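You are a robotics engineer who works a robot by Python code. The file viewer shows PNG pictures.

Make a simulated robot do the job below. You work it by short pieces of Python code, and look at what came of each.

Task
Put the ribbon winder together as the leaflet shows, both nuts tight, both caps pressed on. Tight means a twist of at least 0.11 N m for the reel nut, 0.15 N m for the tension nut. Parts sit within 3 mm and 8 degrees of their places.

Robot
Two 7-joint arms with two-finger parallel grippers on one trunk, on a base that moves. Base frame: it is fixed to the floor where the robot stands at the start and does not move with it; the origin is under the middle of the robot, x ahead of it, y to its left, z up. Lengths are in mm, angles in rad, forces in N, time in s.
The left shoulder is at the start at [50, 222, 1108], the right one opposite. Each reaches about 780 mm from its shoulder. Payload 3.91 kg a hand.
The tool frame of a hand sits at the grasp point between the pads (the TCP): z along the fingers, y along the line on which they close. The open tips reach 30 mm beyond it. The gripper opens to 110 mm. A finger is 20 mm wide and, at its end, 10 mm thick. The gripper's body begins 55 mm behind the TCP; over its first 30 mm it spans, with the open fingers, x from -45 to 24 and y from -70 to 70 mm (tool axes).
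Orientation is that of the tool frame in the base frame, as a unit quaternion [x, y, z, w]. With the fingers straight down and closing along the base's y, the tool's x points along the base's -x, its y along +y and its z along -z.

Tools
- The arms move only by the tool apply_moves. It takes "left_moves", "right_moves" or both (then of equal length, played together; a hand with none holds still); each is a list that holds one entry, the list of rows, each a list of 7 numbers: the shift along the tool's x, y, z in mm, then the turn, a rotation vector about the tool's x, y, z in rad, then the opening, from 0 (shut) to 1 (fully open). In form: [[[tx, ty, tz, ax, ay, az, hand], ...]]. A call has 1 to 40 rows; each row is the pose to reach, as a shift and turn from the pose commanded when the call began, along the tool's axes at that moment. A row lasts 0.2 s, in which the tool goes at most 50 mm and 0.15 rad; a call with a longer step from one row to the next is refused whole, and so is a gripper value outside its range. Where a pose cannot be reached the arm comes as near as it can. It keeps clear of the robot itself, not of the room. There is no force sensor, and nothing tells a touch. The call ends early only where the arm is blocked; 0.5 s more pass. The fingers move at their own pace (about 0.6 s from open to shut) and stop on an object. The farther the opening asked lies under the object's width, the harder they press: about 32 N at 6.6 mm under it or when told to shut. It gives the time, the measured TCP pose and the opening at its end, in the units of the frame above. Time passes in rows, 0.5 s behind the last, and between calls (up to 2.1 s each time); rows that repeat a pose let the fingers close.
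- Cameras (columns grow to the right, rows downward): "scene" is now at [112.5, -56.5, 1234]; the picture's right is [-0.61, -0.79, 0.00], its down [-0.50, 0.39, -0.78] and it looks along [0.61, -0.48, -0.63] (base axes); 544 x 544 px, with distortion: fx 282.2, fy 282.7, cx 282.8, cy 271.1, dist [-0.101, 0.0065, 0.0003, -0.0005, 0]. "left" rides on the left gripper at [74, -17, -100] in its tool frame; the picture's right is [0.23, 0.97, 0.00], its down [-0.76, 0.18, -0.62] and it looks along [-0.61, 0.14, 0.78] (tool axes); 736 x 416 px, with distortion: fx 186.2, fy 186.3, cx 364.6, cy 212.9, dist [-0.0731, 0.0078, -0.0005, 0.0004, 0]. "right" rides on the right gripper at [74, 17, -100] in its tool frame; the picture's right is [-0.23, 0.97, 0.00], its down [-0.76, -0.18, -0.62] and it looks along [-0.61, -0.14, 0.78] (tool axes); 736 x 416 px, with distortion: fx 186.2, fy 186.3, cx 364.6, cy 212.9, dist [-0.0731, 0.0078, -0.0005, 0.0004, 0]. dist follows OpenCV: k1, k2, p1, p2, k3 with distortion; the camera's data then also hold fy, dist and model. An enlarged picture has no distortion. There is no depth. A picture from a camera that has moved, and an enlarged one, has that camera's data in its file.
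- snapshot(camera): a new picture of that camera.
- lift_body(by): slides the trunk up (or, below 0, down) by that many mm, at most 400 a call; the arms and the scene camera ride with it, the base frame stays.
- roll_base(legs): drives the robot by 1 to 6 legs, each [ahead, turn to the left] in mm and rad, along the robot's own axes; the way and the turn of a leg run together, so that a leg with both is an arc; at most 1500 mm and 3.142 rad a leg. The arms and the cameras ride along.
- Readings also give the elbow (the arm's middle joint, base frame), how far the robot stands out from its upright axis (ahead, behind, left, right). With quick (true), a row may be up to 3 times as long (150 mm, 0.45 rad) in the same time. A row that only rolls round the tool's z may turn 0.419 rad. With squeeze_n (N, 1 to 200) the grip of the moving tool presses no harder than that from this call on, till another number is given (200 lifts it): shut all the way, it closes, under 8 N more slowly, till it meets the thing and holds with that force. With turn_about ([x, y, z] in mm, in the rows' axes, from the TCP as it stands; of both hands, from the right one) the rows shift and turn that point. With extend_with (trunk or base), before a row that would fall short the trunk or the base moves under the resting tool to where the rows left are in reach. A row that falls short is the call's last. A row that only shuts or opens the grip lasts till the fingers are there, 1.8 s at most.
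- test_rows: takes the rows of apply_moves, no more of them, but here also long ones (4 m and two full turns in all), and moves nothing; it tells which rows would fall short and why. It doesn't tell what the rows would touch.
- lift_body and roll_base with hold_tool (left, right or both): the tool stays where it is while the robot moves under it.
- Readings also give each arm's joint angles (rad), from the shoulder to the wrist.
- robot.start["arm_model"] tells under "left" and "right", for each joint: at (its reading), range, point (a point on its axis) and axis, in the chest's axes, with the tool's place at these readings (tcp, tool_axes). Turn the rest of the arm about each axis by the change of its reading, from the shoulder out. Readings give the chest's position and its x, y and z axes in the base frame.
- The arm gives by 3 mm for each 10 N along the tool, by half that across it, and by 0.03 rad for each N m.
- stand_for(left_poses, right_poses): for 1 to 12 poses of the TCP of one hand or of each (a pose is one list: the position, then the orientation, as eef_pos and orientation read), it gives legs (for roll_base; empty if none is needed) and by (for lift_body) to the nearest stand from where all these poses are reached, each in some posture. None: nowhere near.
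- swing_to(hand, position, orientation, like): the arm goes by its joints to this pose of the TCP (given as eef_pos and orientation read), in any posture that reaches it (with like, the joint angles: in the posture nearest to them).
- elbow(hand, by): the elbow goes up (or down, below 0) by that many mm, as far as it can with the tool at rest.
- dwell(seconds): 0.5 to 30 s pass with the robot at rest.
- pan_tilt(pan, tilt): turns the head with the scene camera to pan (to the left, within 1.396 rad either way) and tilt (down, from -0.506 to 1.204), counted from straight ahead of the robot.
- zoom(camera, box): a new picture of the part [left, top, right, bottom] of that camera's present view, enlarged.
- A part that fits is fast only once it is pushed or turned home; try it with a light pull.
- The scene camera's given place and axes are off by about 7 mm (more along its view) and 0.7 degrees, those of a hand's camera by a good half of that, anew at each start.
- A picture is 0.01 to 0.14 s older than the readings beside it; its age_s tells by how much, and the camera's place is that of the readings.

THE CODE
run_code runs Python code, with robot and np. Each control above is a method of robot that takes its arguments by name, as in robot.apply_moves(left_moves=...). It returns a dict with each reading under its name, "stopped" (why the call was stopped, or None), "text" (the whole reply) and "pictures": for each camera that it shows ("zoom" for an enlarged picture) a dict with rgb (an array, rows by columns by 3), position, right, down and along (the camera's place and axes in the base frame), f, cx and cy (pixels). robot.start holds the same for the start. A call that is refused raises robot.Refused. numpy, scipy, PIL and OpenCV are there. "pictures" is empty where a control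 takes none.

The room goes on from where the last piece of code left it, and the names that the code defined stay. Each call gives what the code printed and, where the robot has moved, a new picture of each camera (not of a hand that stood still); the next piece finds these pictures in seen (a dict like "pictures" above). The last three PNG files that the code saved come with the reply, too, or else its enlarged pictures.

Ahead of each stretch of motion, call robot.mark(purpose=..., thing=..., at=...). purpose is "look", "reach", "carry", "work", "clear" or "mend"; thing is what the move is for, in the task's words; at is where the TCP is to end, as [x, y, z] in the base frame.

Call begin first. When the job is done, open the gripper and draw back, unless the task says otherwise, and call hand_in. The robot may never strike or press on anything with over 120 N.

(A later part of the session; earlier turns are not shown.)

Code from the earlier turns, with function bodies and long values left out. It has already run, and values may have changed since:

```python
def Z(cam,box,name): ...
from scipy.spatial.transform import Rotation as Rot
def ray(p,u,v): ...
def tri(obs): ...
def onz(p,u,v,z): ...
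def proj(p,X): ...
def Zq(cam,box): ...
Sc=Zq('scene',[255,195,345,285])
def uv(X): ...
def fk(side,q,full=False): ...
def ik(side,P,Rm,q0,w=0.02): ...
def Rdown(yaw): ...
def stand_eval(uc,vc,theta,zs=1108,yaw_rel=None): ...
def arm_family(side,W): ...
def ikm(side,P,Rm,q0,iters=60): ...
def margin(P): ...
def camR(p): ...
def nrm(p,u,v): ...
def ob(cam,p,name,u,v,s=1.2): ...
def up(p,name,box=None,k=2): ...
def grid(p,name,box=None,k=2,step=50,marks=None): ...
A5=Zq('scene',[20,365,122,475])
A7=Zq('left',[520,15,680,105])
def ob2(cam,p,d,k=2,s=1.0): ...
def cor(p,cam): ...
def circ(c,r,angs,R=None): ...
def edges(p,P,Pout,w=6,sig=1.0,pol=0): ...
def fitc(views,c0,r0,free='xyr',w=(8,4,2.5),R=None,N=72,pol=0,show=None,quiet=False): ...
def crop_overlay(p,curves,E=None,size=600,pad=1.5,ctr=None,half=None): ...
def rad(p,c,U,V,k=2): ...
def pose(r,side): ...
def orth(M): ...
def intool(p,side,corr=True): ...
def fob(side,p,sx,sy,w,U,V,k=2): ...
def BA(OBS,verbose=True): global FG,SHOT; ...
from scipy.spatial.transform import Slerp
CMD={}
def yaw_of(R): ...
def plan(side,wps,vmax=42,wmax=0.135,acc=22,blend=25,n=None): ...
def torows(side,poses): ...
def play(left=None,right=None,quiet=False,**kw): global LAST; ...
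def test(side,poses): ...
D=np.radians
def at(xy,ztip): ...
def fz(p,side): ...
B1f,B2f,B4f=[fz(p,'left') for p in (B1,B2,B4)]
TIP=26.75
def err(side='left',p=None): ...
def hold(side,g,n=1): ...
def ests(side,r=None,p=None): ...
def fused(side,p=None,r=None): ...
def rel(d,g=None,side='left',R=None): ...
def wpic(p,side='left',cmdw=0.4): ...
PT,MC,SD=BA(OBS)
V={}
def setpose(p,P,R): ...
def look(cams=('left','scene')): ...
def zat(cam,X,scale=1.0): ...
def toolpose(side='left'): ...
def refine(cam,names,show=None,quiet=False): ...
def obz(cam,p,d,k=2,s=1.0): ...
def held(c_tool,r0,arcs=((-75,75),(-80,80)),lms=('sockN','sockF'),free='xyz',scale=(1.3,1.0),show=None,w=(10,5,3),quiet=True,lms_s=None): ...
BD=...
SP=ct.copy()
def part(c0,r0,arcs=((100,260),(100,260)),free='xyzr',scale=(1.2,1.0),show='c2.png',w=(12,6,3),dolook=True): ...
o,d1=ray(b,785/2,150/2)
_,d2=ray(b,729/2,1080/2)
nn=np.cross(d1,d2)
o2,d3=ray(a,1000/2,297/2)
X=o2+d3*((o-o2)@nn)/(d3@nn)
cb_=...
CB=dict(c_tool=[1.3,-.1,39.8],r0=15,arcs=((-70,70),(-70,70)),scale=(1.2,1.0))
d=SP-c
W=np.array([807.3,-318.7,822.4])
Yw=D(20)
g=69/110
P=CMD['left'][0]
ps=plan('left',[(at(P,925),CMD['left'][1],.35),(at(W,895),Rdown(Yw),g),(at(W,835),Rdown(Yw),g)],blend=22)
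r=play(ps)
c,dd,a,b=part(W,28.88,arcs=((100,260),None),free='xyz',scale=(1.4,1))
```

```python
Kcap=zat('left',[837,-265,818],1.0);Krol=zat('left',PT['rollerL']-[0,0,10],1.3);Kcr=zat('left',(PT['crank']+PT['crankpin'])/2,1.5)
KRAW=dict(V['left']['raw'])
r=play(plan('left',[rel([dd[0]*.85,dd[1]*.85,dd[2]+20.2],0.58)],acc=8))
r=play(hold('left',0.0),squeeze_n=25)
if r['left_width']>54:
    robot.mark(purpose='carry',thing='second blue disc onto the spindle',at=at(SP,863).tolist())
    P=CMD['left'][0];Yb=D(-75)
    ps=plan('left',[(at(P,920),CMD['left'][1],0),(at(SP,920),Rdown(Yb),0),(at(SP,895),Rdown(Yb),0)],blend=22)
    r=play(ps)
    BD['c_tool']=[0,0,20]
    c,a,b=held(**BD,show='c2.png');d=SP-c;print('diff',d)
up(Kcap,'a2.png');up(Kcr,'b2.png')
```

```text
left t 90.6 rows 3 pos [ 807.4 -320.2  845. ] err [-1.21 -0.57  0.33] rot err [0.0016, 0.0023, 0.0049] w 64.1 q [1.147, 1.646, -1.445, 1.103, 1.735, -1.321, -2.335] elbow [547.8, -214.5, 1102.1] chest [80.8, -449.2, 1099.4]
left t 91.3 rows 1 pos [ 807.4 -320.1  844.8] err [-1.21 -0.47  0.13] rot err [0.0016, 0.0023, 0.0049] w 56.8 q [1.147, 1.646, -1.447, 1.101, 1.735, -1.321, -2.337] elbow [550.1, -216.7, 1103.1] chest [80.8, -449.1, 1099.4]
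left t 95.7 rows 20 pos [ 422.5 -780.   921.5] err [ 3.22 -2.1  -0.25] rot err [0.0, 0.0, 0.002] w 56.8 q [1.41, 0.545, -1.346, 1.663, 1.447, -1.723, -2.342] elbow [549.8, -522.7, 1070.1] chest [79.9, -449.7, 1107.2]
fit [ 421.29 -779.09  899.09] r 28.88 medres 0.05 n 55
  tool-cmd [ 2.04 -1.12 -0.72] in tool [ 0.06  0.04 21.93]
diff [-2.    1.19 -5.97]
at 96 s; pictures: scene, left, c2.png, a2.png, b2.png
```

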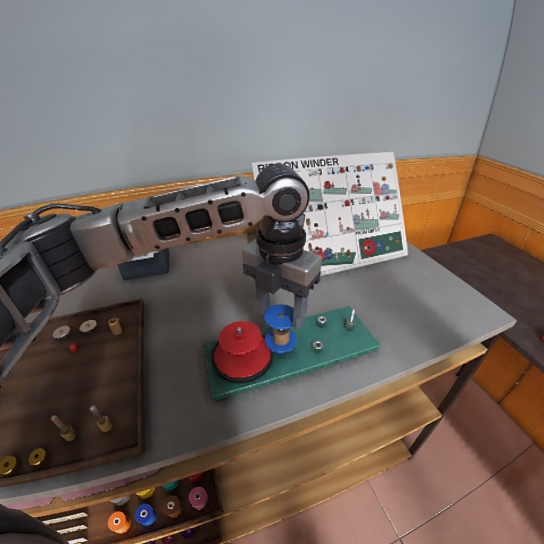

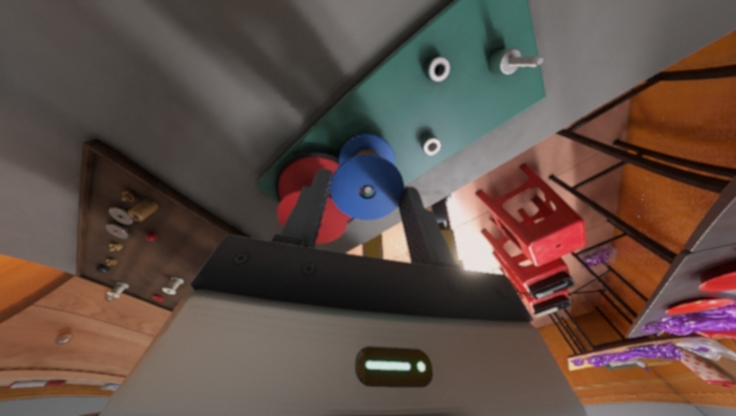

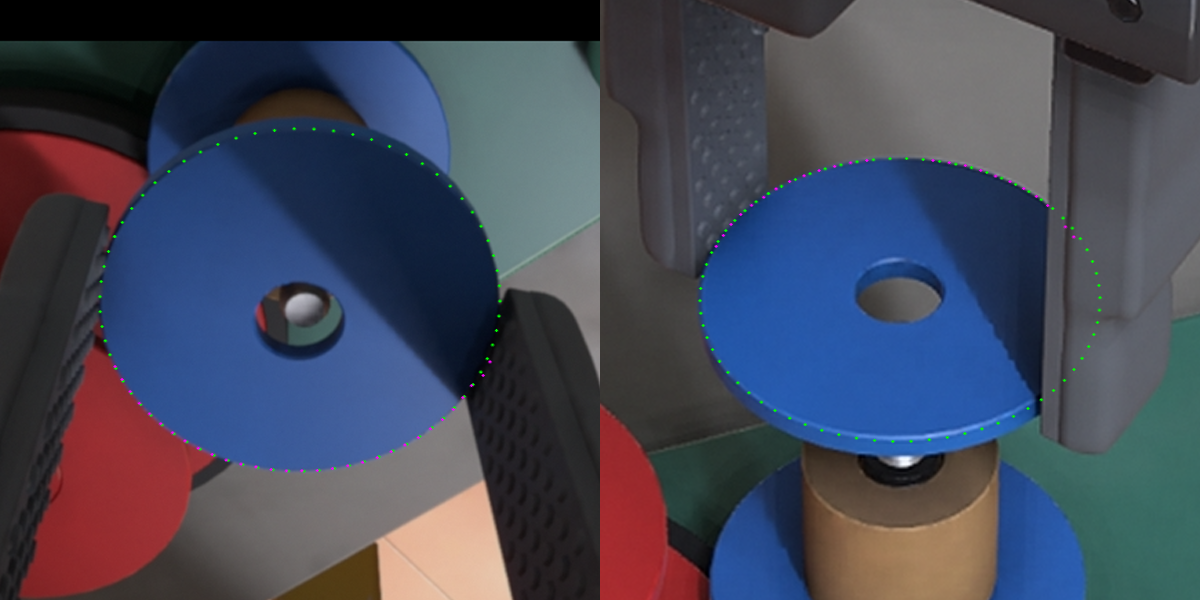

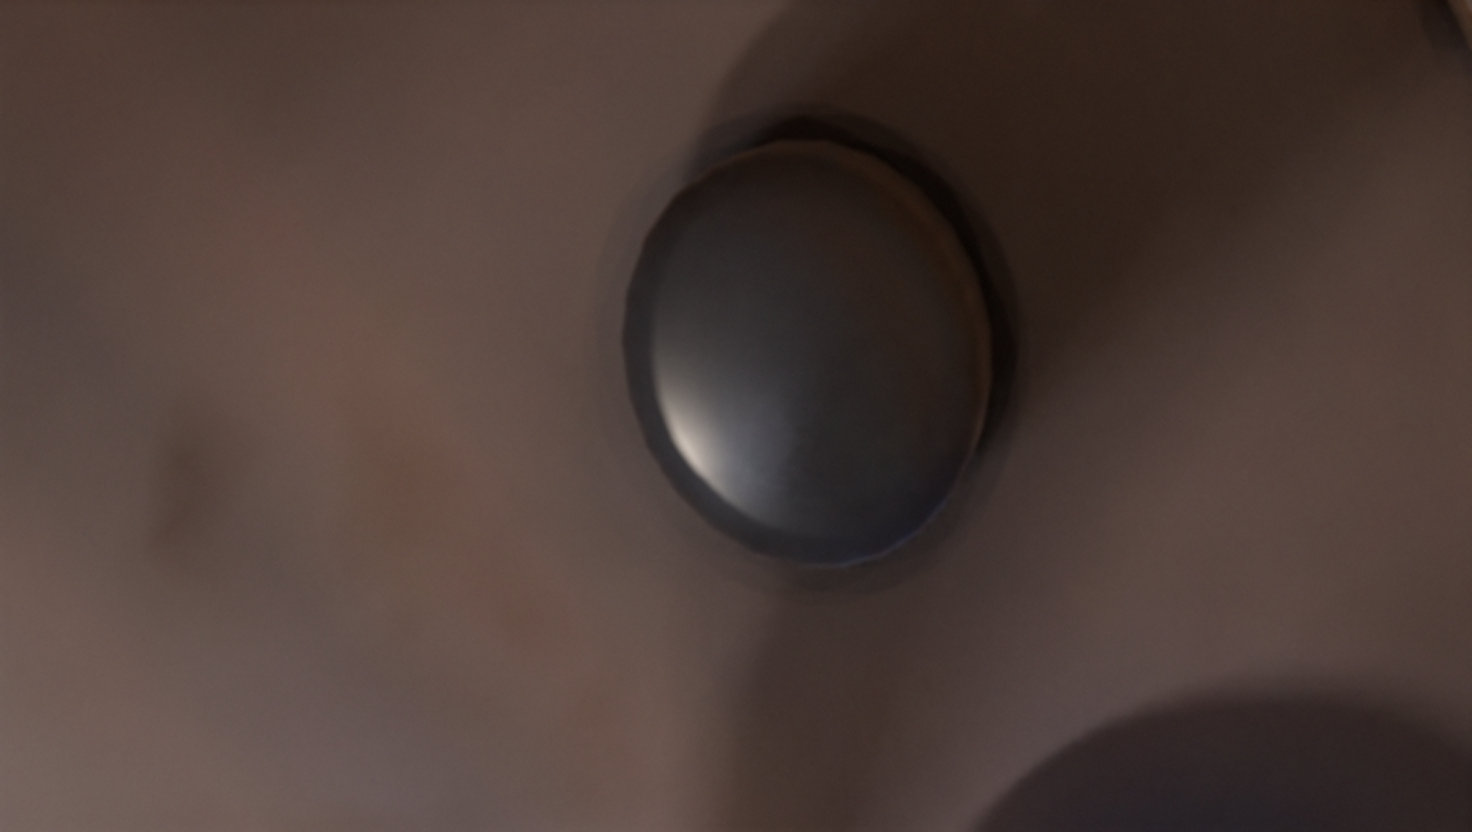

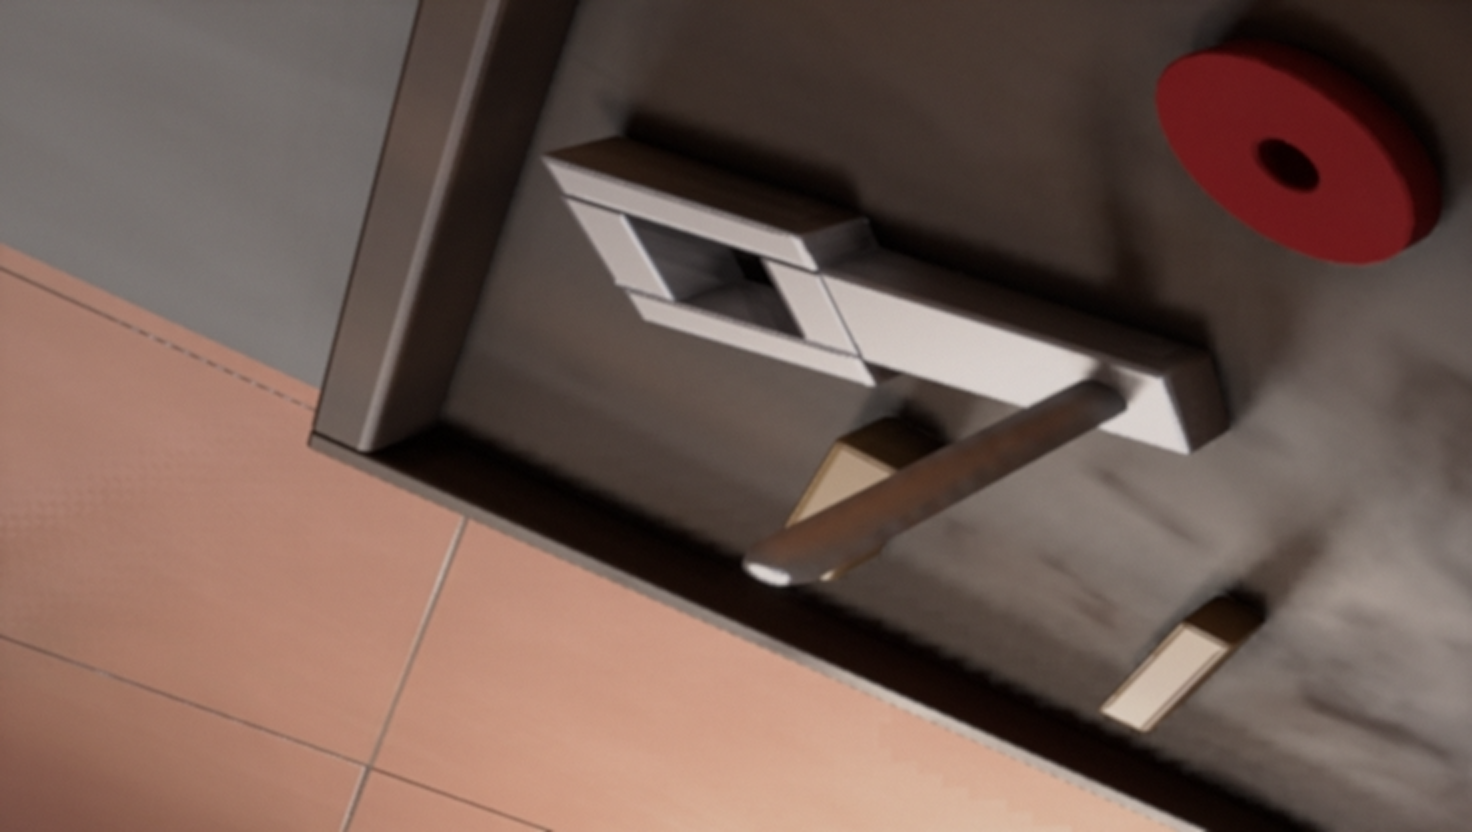

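```python
r=play(plan('left',[rel([d[0]*.9,d[1]*.9,-1.2]),rel([d[0]*.9,d[1]*.9,-25])],vmax=14,acc=5,blend=1))
BD['c_tool']=[0,0,21.9]
c,a,b=held(**BD)
ct,rt=fitc([(a,[(100,260)]),(b,[(100,260)])],SP,2.98,'xyz',w=(8,4,3));d=ct-c;print('diff',d)
if np.linalg.norm(d[:2])<1.3:
    r=play(plan('left',[rel([d[0]*.8,d[1]*.8,-.7]),rel([d[0]*.8,d[1]*.8,869.9-c[2]])],vmax=12,acc=3,blend=.5))
    c,a,b=held(**BD,show='c2.png');print('diff',SP-c);up(b,'b2.png')
```

```text
left t 97.0 rows 5 pos [ 417.5 -777.7  897. ] err [ 0.02 -0.87  0.25] rot err [0.0, 0.0, 0.002] w 56.8 q [1.367, 0.546, -1.368, 1.672, 1.408, -1.682, -2.335] elbow [549.8, -521.6, 1059.3] chest [79.8, -449.8, 1107.2]
fit [ 417.81 -777.58  874.92] r 28.88 medres 0.05 n 54
  tool-cmd [ 0.39 -0.79  0.19] in tool [-0.04  0.04 22.02]
fit [ 419.49 -777.59  892.96] r 2.98 medres 0.0 n 66
diff [ 1.67 -0.01 18.04]
at 97 s; pictures: scene, left, 299_zoom.png, 300_zoom.png, 301_zoom.png
```

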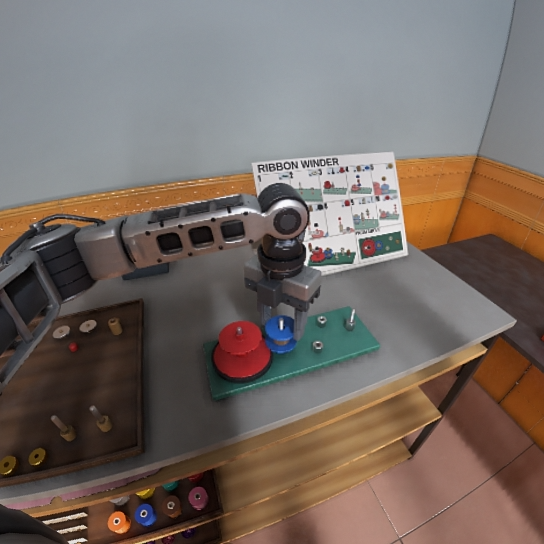

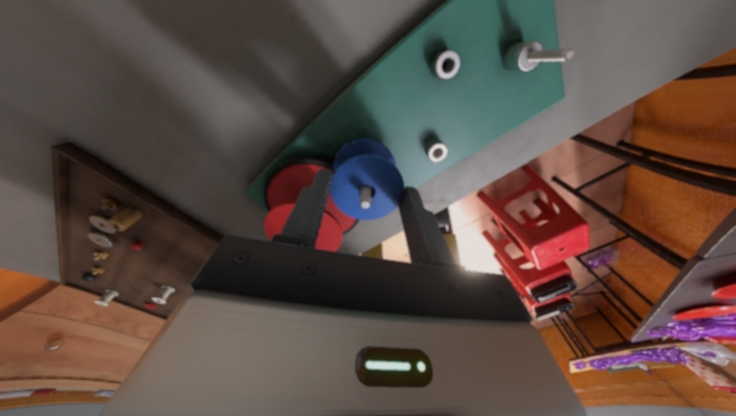

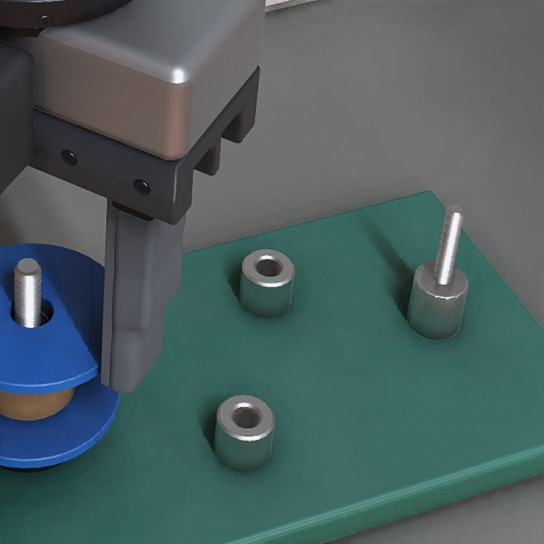

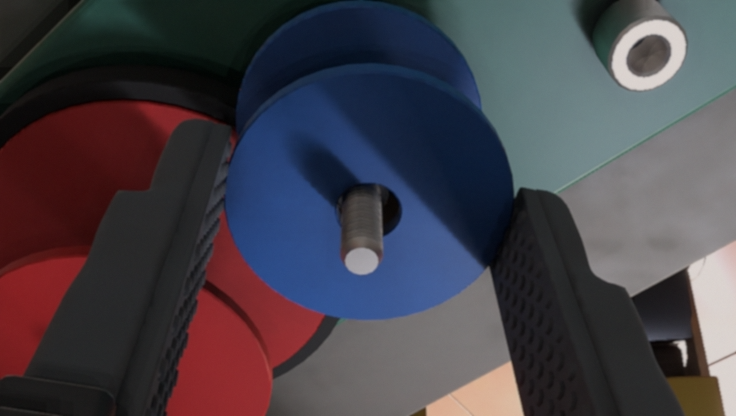

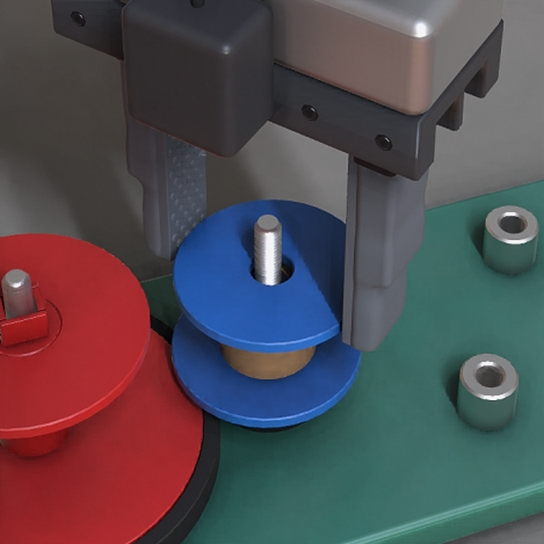

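```python
def comp(d,k=0.85):
    d=np.array(d[:2],float);n=np.linalg.norm(d)
    return d*(max(n-k,0.25*n)/n) if n>0.35 else d*0
e=comp(d)
r=play(plan('left',[rel([e[0],e[1],-1.3])],acc=2))
c,a,b=held(**BD);d=ct-c;print('diff',d)
if np.linalg.norm(d[:2])<0.75:
    r=play(plan('left',[rel([0,0,870.0-c[2]])],acc=3))
    c,a,b=held(**BD,show='c2.png');print('diff',ct-c)
up(b,'b2.png')
```

```text
left t 97.6 rows 2 pos [ 418.  -776.6  897.1] err [-0.3   0.23  1.65] rot err [0.0, 0.0, 0.002] w 56.8 q [1.365, 0.546, -1.368, 1.672, 1.407, -1.681, -2.335] elbow [549.8, -521.6, 1059.3] chest [79.8, -449.8, 1107.2]
fit [ 417.92 -777.54  874.03] r 28.88 medres 0.03 n 54
  tool-cmd [-0.34 -0.72  0.57] in tool [-0.01  0.03 21.99]
diff [ 1.57 -0.05 18.93]
at 98 s; pictures: scene, b2.png
```

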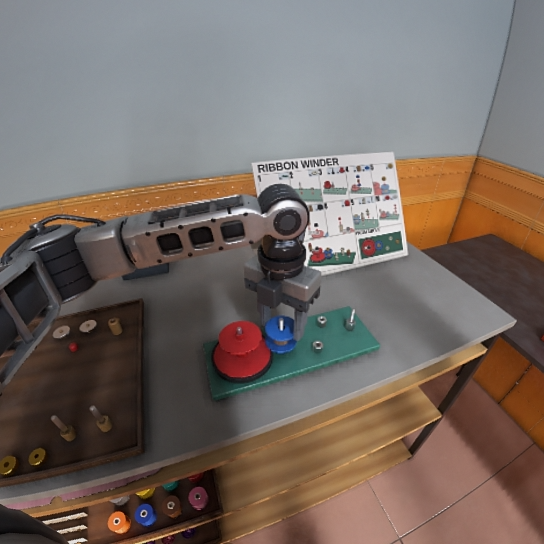

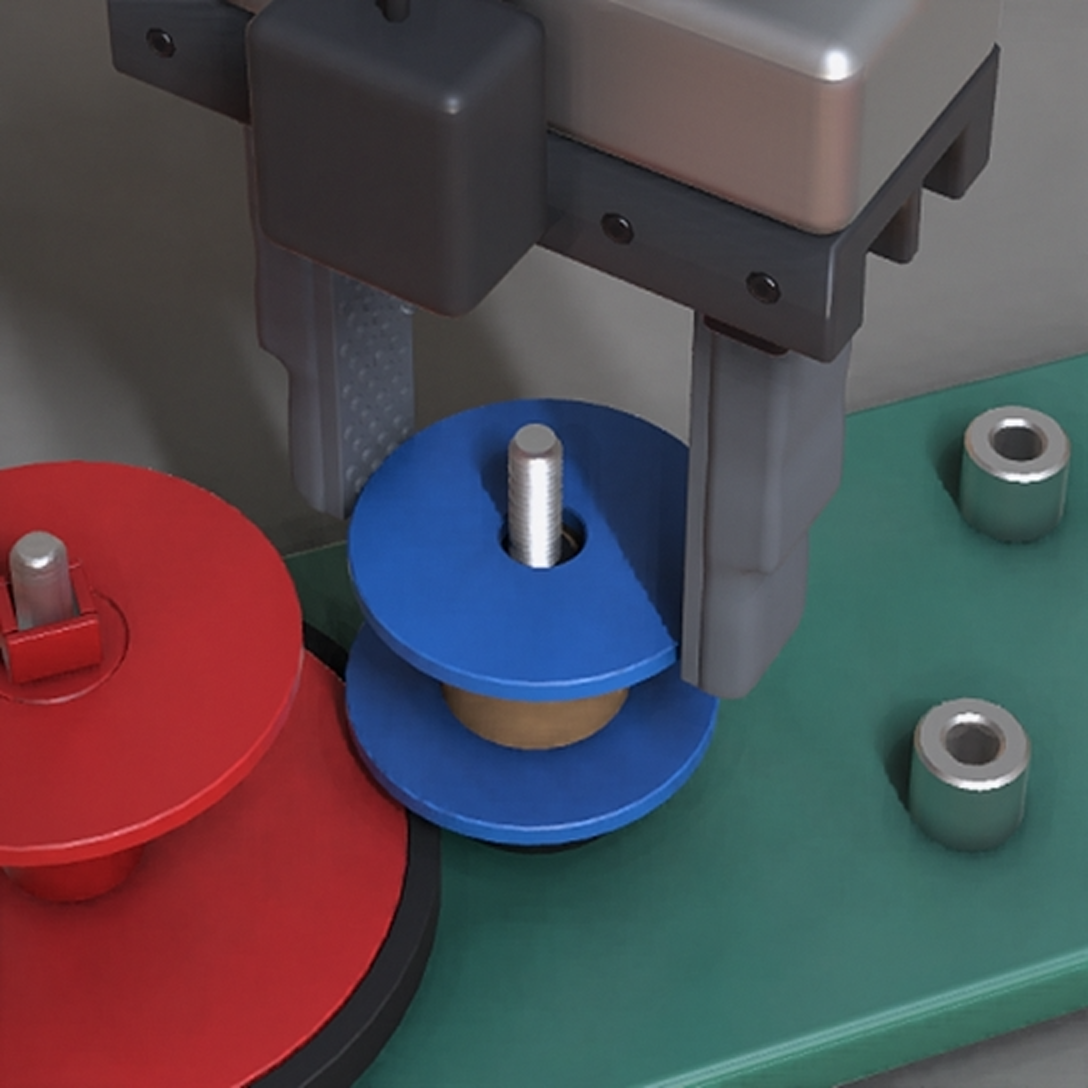

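```python
r=play(plan('left',[rel([1.3,0,-0.5])],acc=3))
c,a,b=held(**BD);d=ct-c;print('diff',d)
if np.linalg.norm(d[:2])<0.8:
    r=play(plan('left',[rel([d[0]*.6,d[1]*.6,870.0-c[2]])],acc=4))
    c,a,b=held(**BD,show='c2.png');print('diff',ct-c)
up(b,'b2.png')
```

```text
left t 98.1 rows 1 pos [ 418.1 -777.9  894.3] err [-1.5  -1.07 -0.65] rot err [0.0, 0.0, 0.002] w 56.8 q [1.363, 0.548, -1.37, 1.669, 1.405, -1.679, -2.34] elbow [547.8, -521.0, 1057.6] chest [79.9, -449.7, 1107.2]
fit [ 419.27 -777.64  872.9 ] r 28.88 medres 0.08 n 54
  tool-cmd [-0.32 -0.76 -0.14] in tool [ 0.06  0.   21.9 ]
diff [ 0.21  0.06 20.06]
left t 98.7 rows 2 pos [ 418.1 -777.4  893.7] err [-1.63 -0.6   1.65] rot err [0.0, 0.0, 0.002] w 56.8 q [1.36, 0.548, -1.37, 1.669, 1.401, -1.676, -2.34] elbow [548.3, -517.3, 1057.4] chest [79.8, -449.7, 1107.3]
fit [ 419.43 -777.63  871.15] r 28.88 medres 0.16 n 54
  tool-cmd [-0.35 -0.74  0.98] in tool [ 0.1  -0.02 21.88]
diff [ 0.06  0.04 21.81]
at 99 s; pictures: scene, c2.png, b2.png
```

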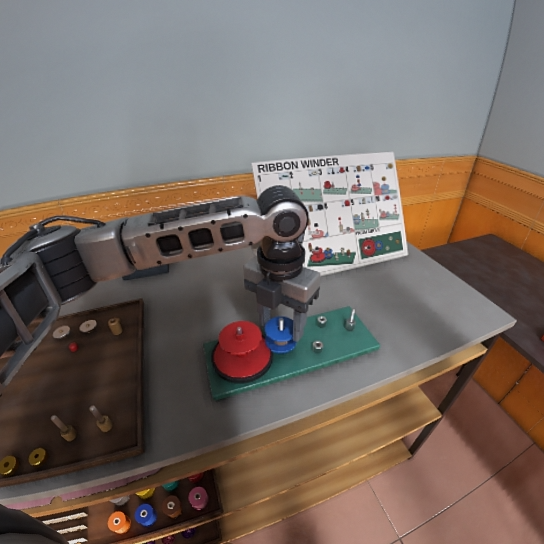

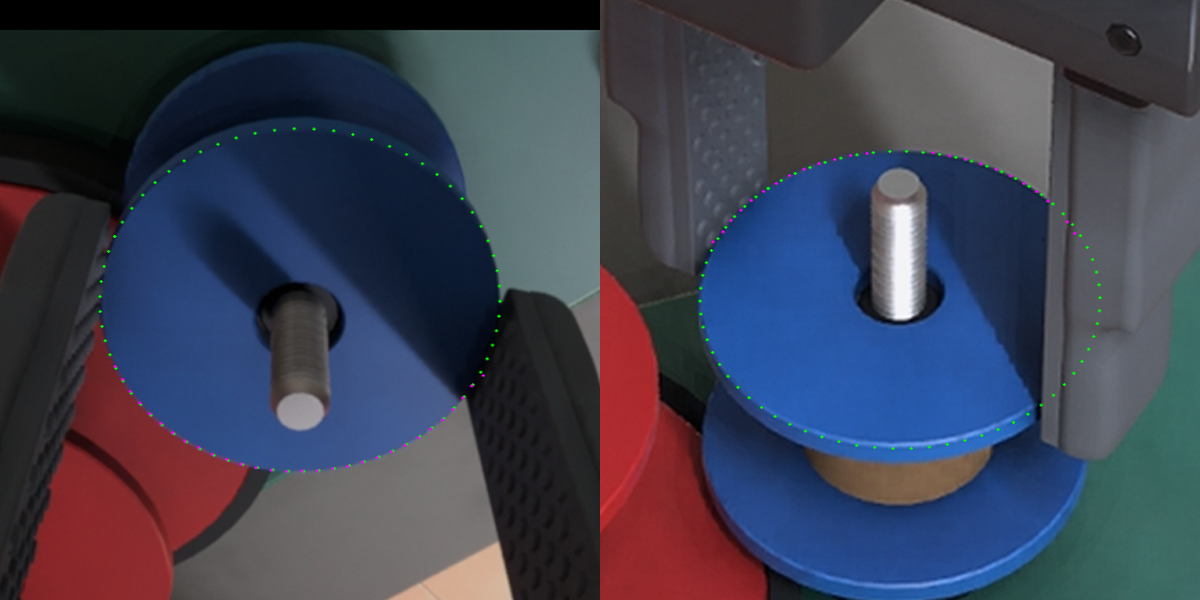

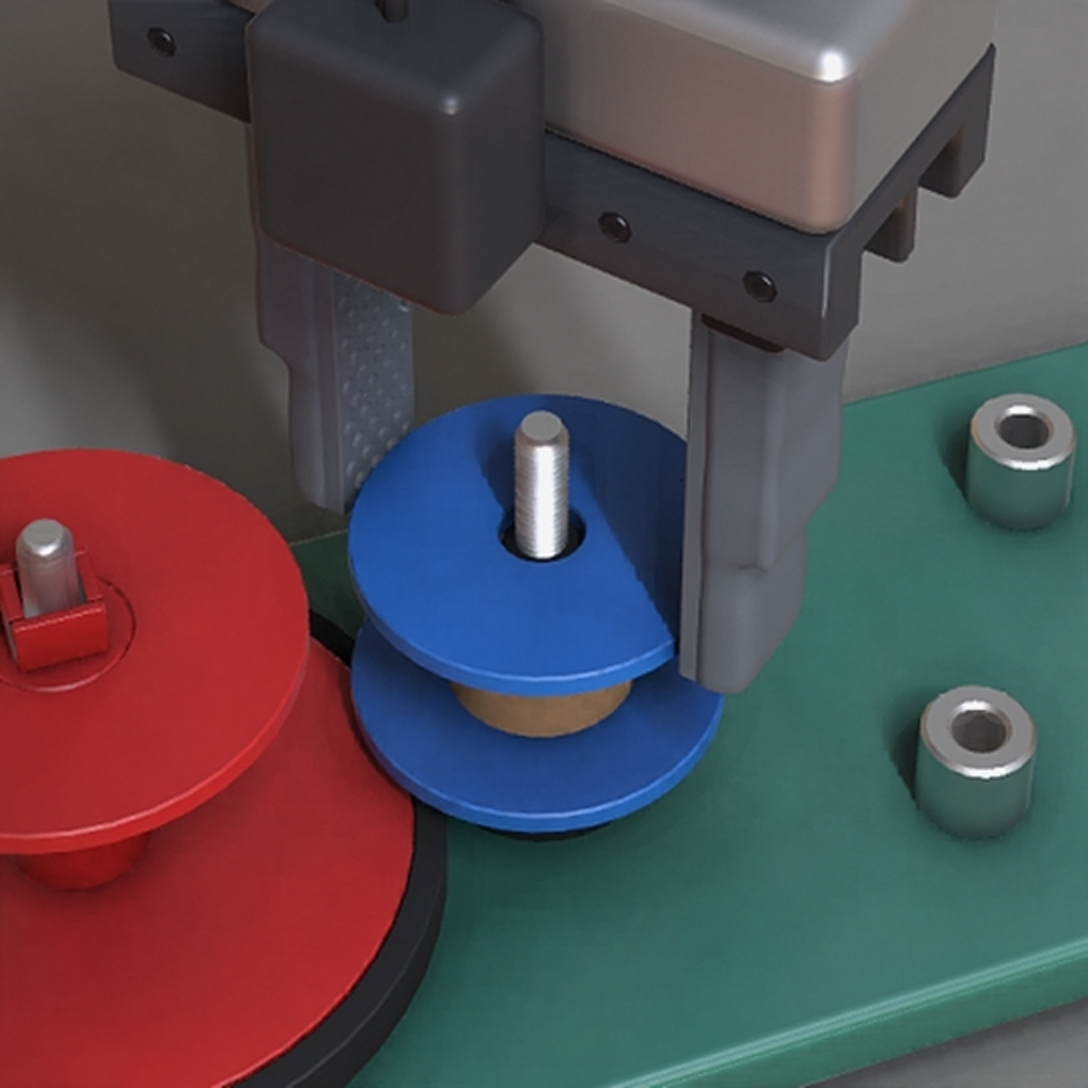

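```python
robot.mark(purpose='clear',thing='second blue disc on the spindle',at=at(SP,915).tolist())
r=play(hold('left',0.59),quiet=True)
c,a,b=held(**BD,show='c2.png');print('disc top',c)
W=PT['nutA'];print(W,PT['nutB'])
cA7=cor(A7,'left');cB4=cor(B4f,'left')
cn,rn=fitc([(cA7,[(100,260)]),(cB4,[(100,260)]),(cor(Sc,'scene'),[(100,260)])],W,13,'xyzr',w=(10,5,3))
fitc([(cA7,[(-80,80)]),(cB4,[(-80,80)])],cn,4,'xyr',w=(5,3))
cn2,rn2=fitc([(cA7,[(100,260)]),(cB4,[(100,260)]),(cor(A5,'scene'),[(100,260)])],PT['nutB'],12,'xyzr',w=(10,5,3))
fitc([(cA7,[(-80,80)]),(cB4,[(-80,80)])],cn2,3,'xyr',w=(5,3))
P=CMD['left'][0]
for Yw in (D(66),D(156)):
    ps=plan('left',[(at(P,915),CMD['left'][1],.59),(at([540,-560],905),Rdown((Yw-D(75))/2),.45),(at([560,-400],880),Rdown(Yw-D(20)),.37),(at(W,860),Rdown(Yw),.36),(at(W,817),Rdown(Yw),.36)],blend=22)
    test('left',ps)
def Rside(az,pitch,up=1):
    z=np.array([np.cos(az)*np.cos(pitch),np.sin(az)*np.cos(pitch),-np.sin(pitch)]);x=np.array([np.cos(az)*np.sin(pitch),np.sin(az)*np.sin(pitch),np.cos(pitch)])*up
    return np.stack([x,np.cross(z,x),z],1)
Pc=np.array(r['chest position']);Rc=orth(np.array(r['chest axes']).T)
for az in (-23,-10,0):
    Rr=Rside(D(az),D(10));T=np.array([SP[0],SP[1],844.5])-Rr[:,2]*20
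    q,e,m,j=ikm('right',Rc.T@(T-Pc),Rc.T@Rr,[0.3,0.8,0.5,1.6,-0.5,0.3,-0.3]);print(az,q,e,m,j,Pc+Rc@fk('right',q,True)[2][3])
up(seen['scene'],'a2.png',k=1)
```

```text
fit [ 419.52 -777.63  871.07] r 28.88 medres 0.21 n 56
  tool-cmd [-0.34 -0.68 -0.16] in tool [ 0.17 -0.08 20.81]
disc top [ 419.52 -777.63  871.07]
[ 512.91 -330.87  826.2 ] [ 498.6  -375.26  826.11]
fit [ 513.23 -331.57  825.43] r 13.03 medres 0.27 n 93
fit [ 512.72 -331.26  825.43] r 3.85 medres 0.46 n 66
fit [ 498.53 -375.76  825.67] r 11.69 medres 0.45 n 99
fit [ 498.63 -375.73  825.67] r 2.98 medres 0.37 n 66
23 every row is in reach
34 left hand would fall short: row 26, 27, 28, 29, 30, 31, 32, 33, 34 (row 26: joint 7 at its end (1 is at the shoulder); short by 8.0 mm and 3.002 rad; another posture of the arm reaches the last pose; with extend_with the robot looks for a place from which the rows are in reach)
-23 [ 0.58  0.27 -1.32  1.8  -0.58 -0.79 -1.91] 1.6140428288623166e-13 0.6700694514250793 1 [ -47.12 -780.4   865.17]
-10 [ 0.04 -0.1  -0.55  1.79 -2.62  0.57 -0.56] 1.9328852131274408e-13 0.23873925172826338 4 [ -34.04 -614.01  812.84]
0 [ 0.25  0.14 -0.71  1.74 -2.32  0.51 -0.53] 2.2914314707516465e-13 0.5423465246728347 1 [ -59.74 -700.48  823.95]
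at 99 s; pictures: scene, left, c2.png, a2.png
```

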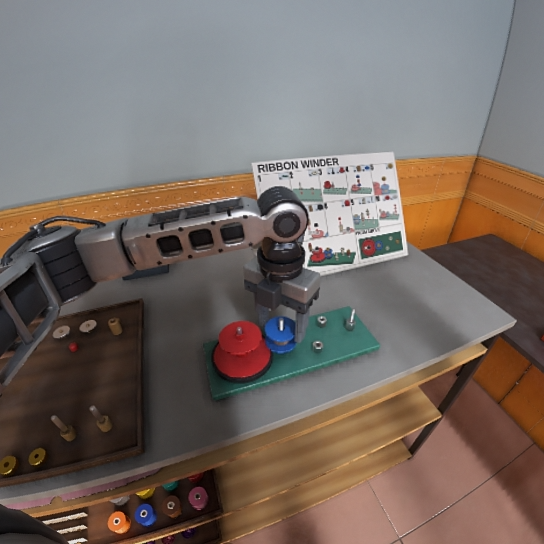

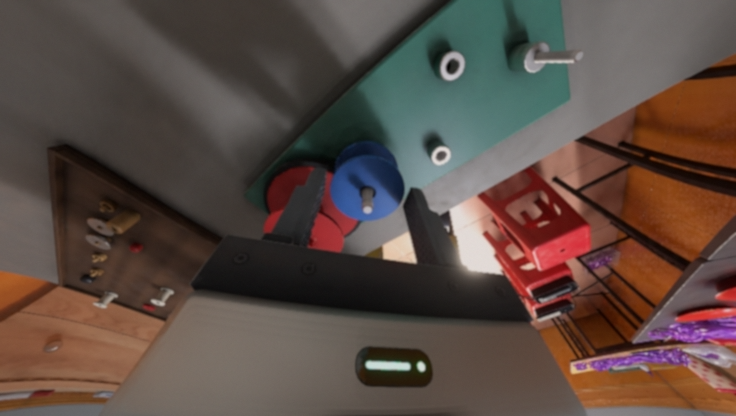

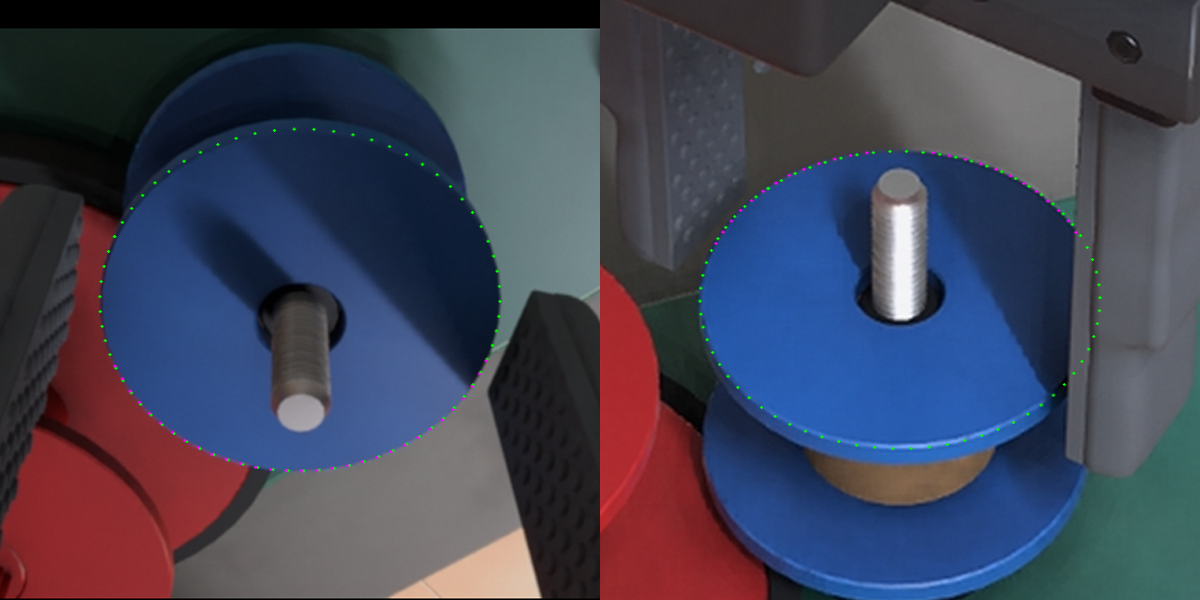

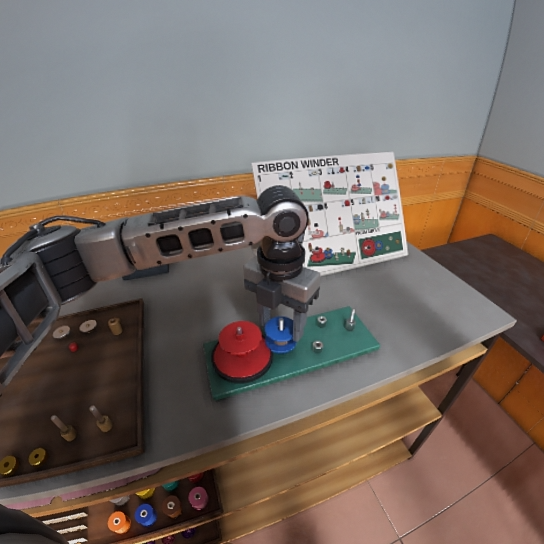

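```python
def torows(side,poses):
    P,R,_=CMD[side];rows=[];prev=np.zeros(3)
    for p,Rm,g in poses:
        v=Rot.from_matrix(R.T@Rm).as_rotvec();n=np.linalg.norm(v)
        ax=v/n if n>1e-6 else (prev/np.linalg.norm(prev) if np.linalg.norm(prev)>1 else np.zeros(3))
        v=min([v+k*2*np.pi*ax for k in (-2,-1,0,1,2)],key=lambda x:np.linalg.norm(x-prev));prev=v
        rows.append([*map(float,R.T@(p-P)),*map(float,v),float(np.clip(g,0,1))])
    return rows
W=np.array([513.0,-331.2,825.5]);Yw=D(156.5)
P=CMD['left'][0]
ps=plan('left',[(at(P,915),CMD['left'][1],.59),(at([530,-590],905),Rdown(D(30)),.45),(at([545,-420],890),Rdown(D(125)),.36),(at(W,865),Rdown(Yw),.34),(at(W,836),Rdown(Yw),.34)],blend=22,wmax=.145)
t=test('left',ps+[(at(W,817),Rdown(Yw),.34)])
if 'every row' in t['text']:
    robot.mark(purpose='reach',thing='reel nut',at=at(W,817).tolist())
    r=play(ps)
    c,dd,a,b=part(W,13.03,arcs=((100,260),None),free='xyz',scale=(1.2,1))
    up(a,'a2.png');b=zat('scene',W);up(b,'b2.png')
```

```text
33 every row is in reach
left t 106.0 rows 32 pos [ 510.4 -331.2  862.6] err [-2.6   0.   -0.15] rot err [-0.0039, 0.0008, 0.0032] w 38.0 q [1.23, 2.353, -1.709, 2.48, 1.415, -1.147, 0.754] elbow [386.4, -96.9, 1172.6] chest [80.5, -450.0, 1111.1]
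fit [ 513.39 -331.64  826.06] r 13.03 medres 0.07 n 33
  tool-cmd [-1.81  0.06  0.13] in tool [-2.2   0.53 36.82]
at 106 s; pictures: scene, left, c2.png, a2.png, b2.png
```

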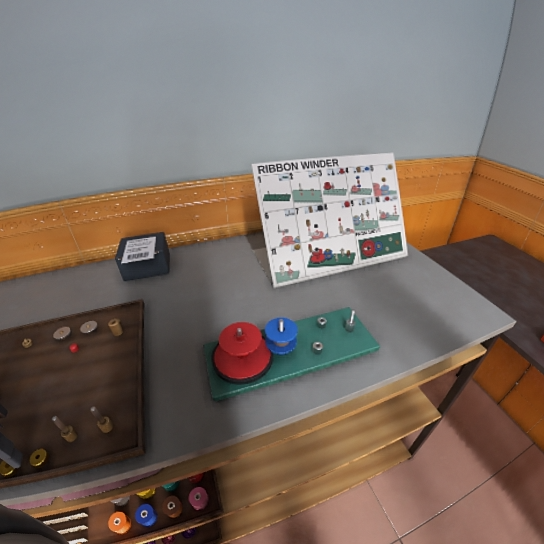

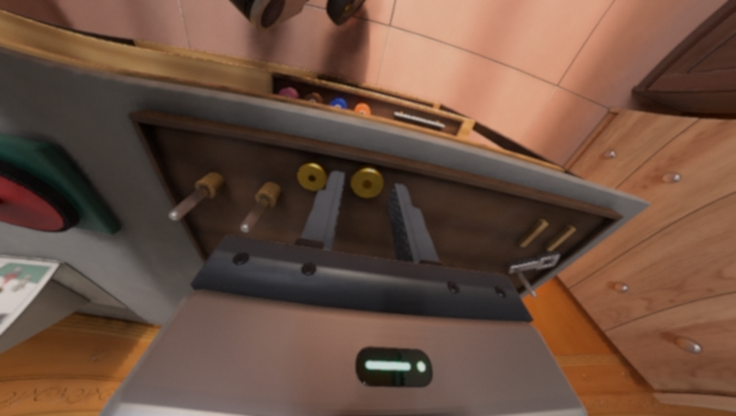

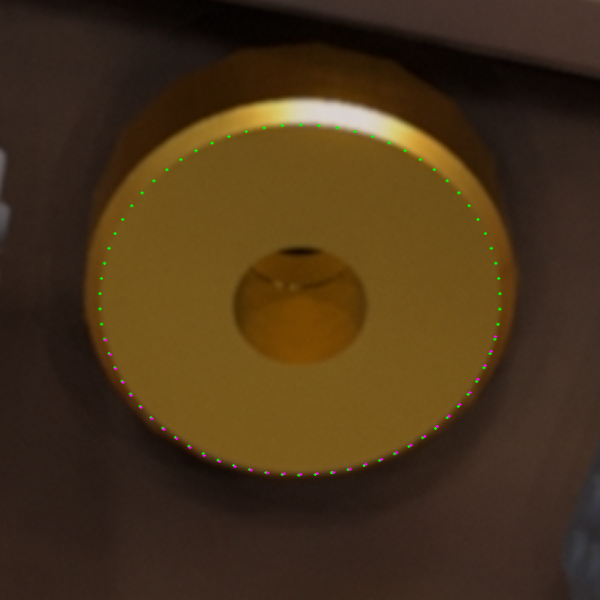

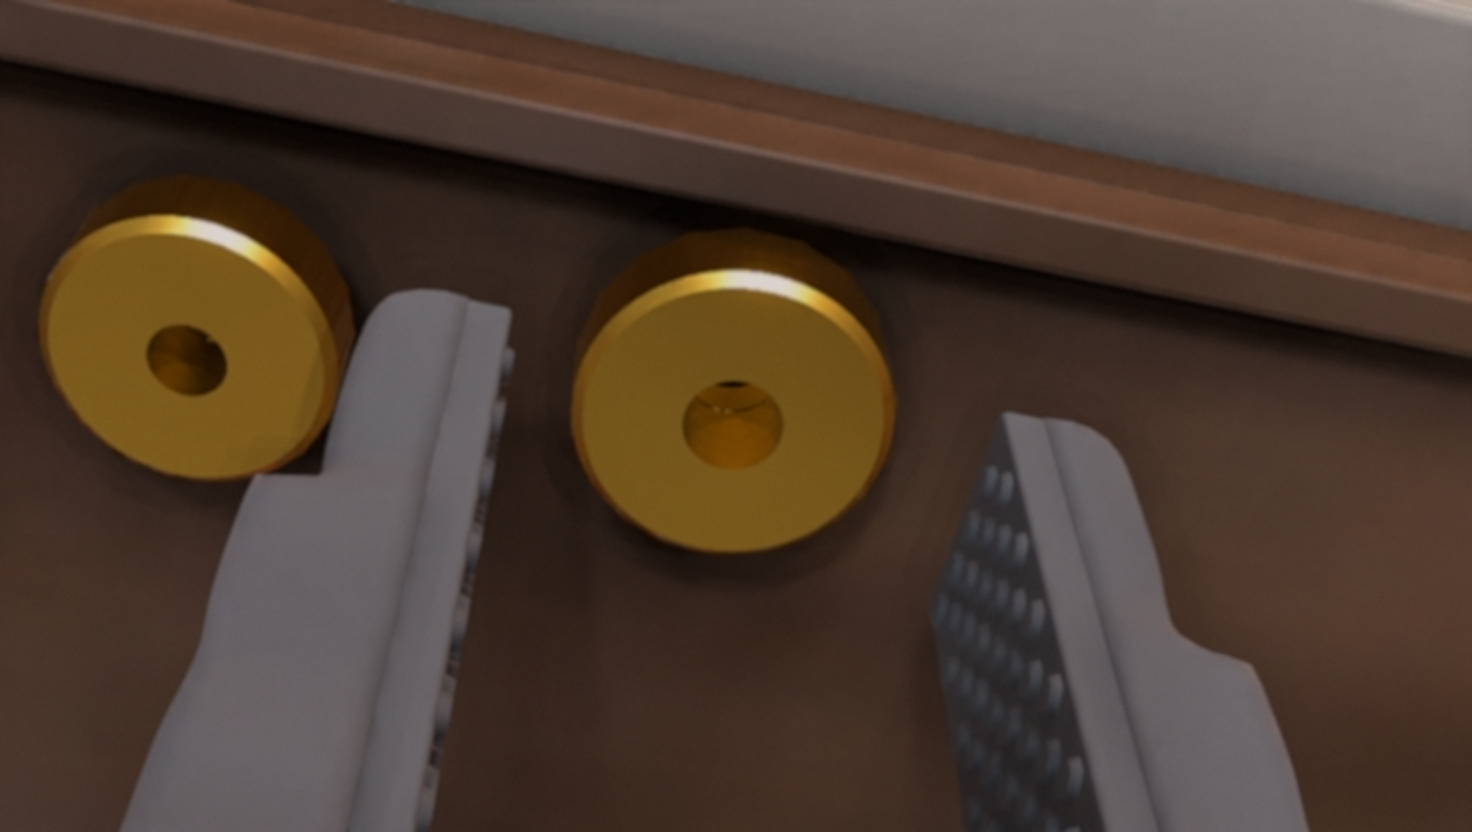

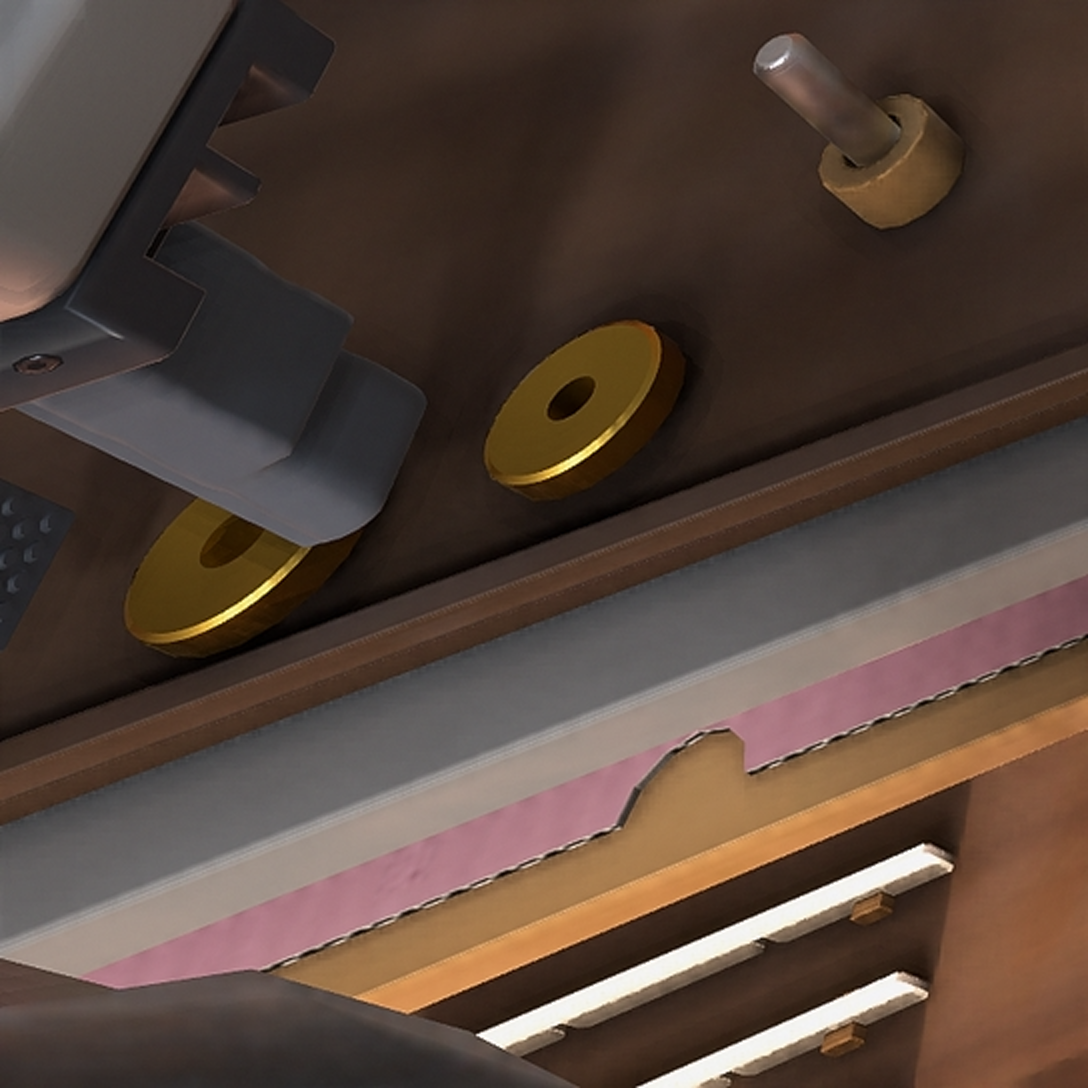

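```python
KnB=zat('left',PT['nutB'],1.0);Kp1=zat('left',PT['pin1']-[0,0,20],1.3);Kp2=zat('left',PT['pin2']-[0,0,20],1.3)
r=play(plan('left',[rel([dd[0]*.8,dd[1]*.8,dd[2]+16.8],0.31)],acc=8))
r=play(hold('left',0.0),squeeze_n=20)
SP=np.array([419.4,-777.7,893.0])
Rr=Rside(0,D(13));GR=np.array([SP[0],SP[1],844.5])-Rr[:,2]*20
Rmid=Slerp([0,1],Rot.from_matrix([CMD['right'][1],Rr]))(.75).as_matrix()
P=CMD['left'][0];Yb=D(138)
pl_w=[(at([P[0]+8,P[1]-4],860),CMD['left'][1],0),(at([560,-420],915),CMD['left'][1],0),(at([500,-650],925),Rdown(D(145)),0),(at(SP,925),Rdown(Yb),0),(at(SP,903.5),Rdown(Yb),0)]
pr_w=[(np.array([200,-810,980.]),Rmid,.8),(GR-Rr[:,2]*60,Rr,.7)]
pr=plan('right',pr_w,blend=60);pl=plan('left',pl_w,blend=22,n=len(pr));pr=plan('right',pr_w,blend=60,n=len(pl))
t=robot.test_rows(left_moves=[torows('left',pl)],right_moves=[torows('right',pr)]);print(len(pl),len(pr),t['text'])
```

```text
left t 107.1 rows 4 pos [ 514.7 -332.   842.3] err [-0.06 -0.4  -0.43] rot err [-0.002, 0.0004, 0.0056] w 34.4 q [1.223, 2.299, -1.782, 2.447, 1.347, -1.091, 0.785] elbow [402.8, -104.1, 1169.5] chest [80.4, -450.0, 1111.2]
left t 107.7 rows 1 pos [ 514.7 -332.   842.2] err [-0.06 -0.4  -0.53] rot err [-0.0039, 0.0008, 0.0032] w 27.3 q [1.223, 2.299, -1.784, 2.447, 1.347, -1.089, 0.785] elbow [402.8, -104.1, 1169.5] chest [80.4, -449.9, 1111.2]
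20 20 right hand would fall short: row 16, 17, 18, 19, 20 (row 16: joint 1 at its end (1 is at the shoulder); short by 26.0 mm and 0.087 rad; another posture of the arm reaches the last pose; with extend_with the robot looks for a place from which the rows are in reach)
at 108 s; pictures: scene, left, 352_zoom.png, 353_zoom.png, 354_zoom.png
```

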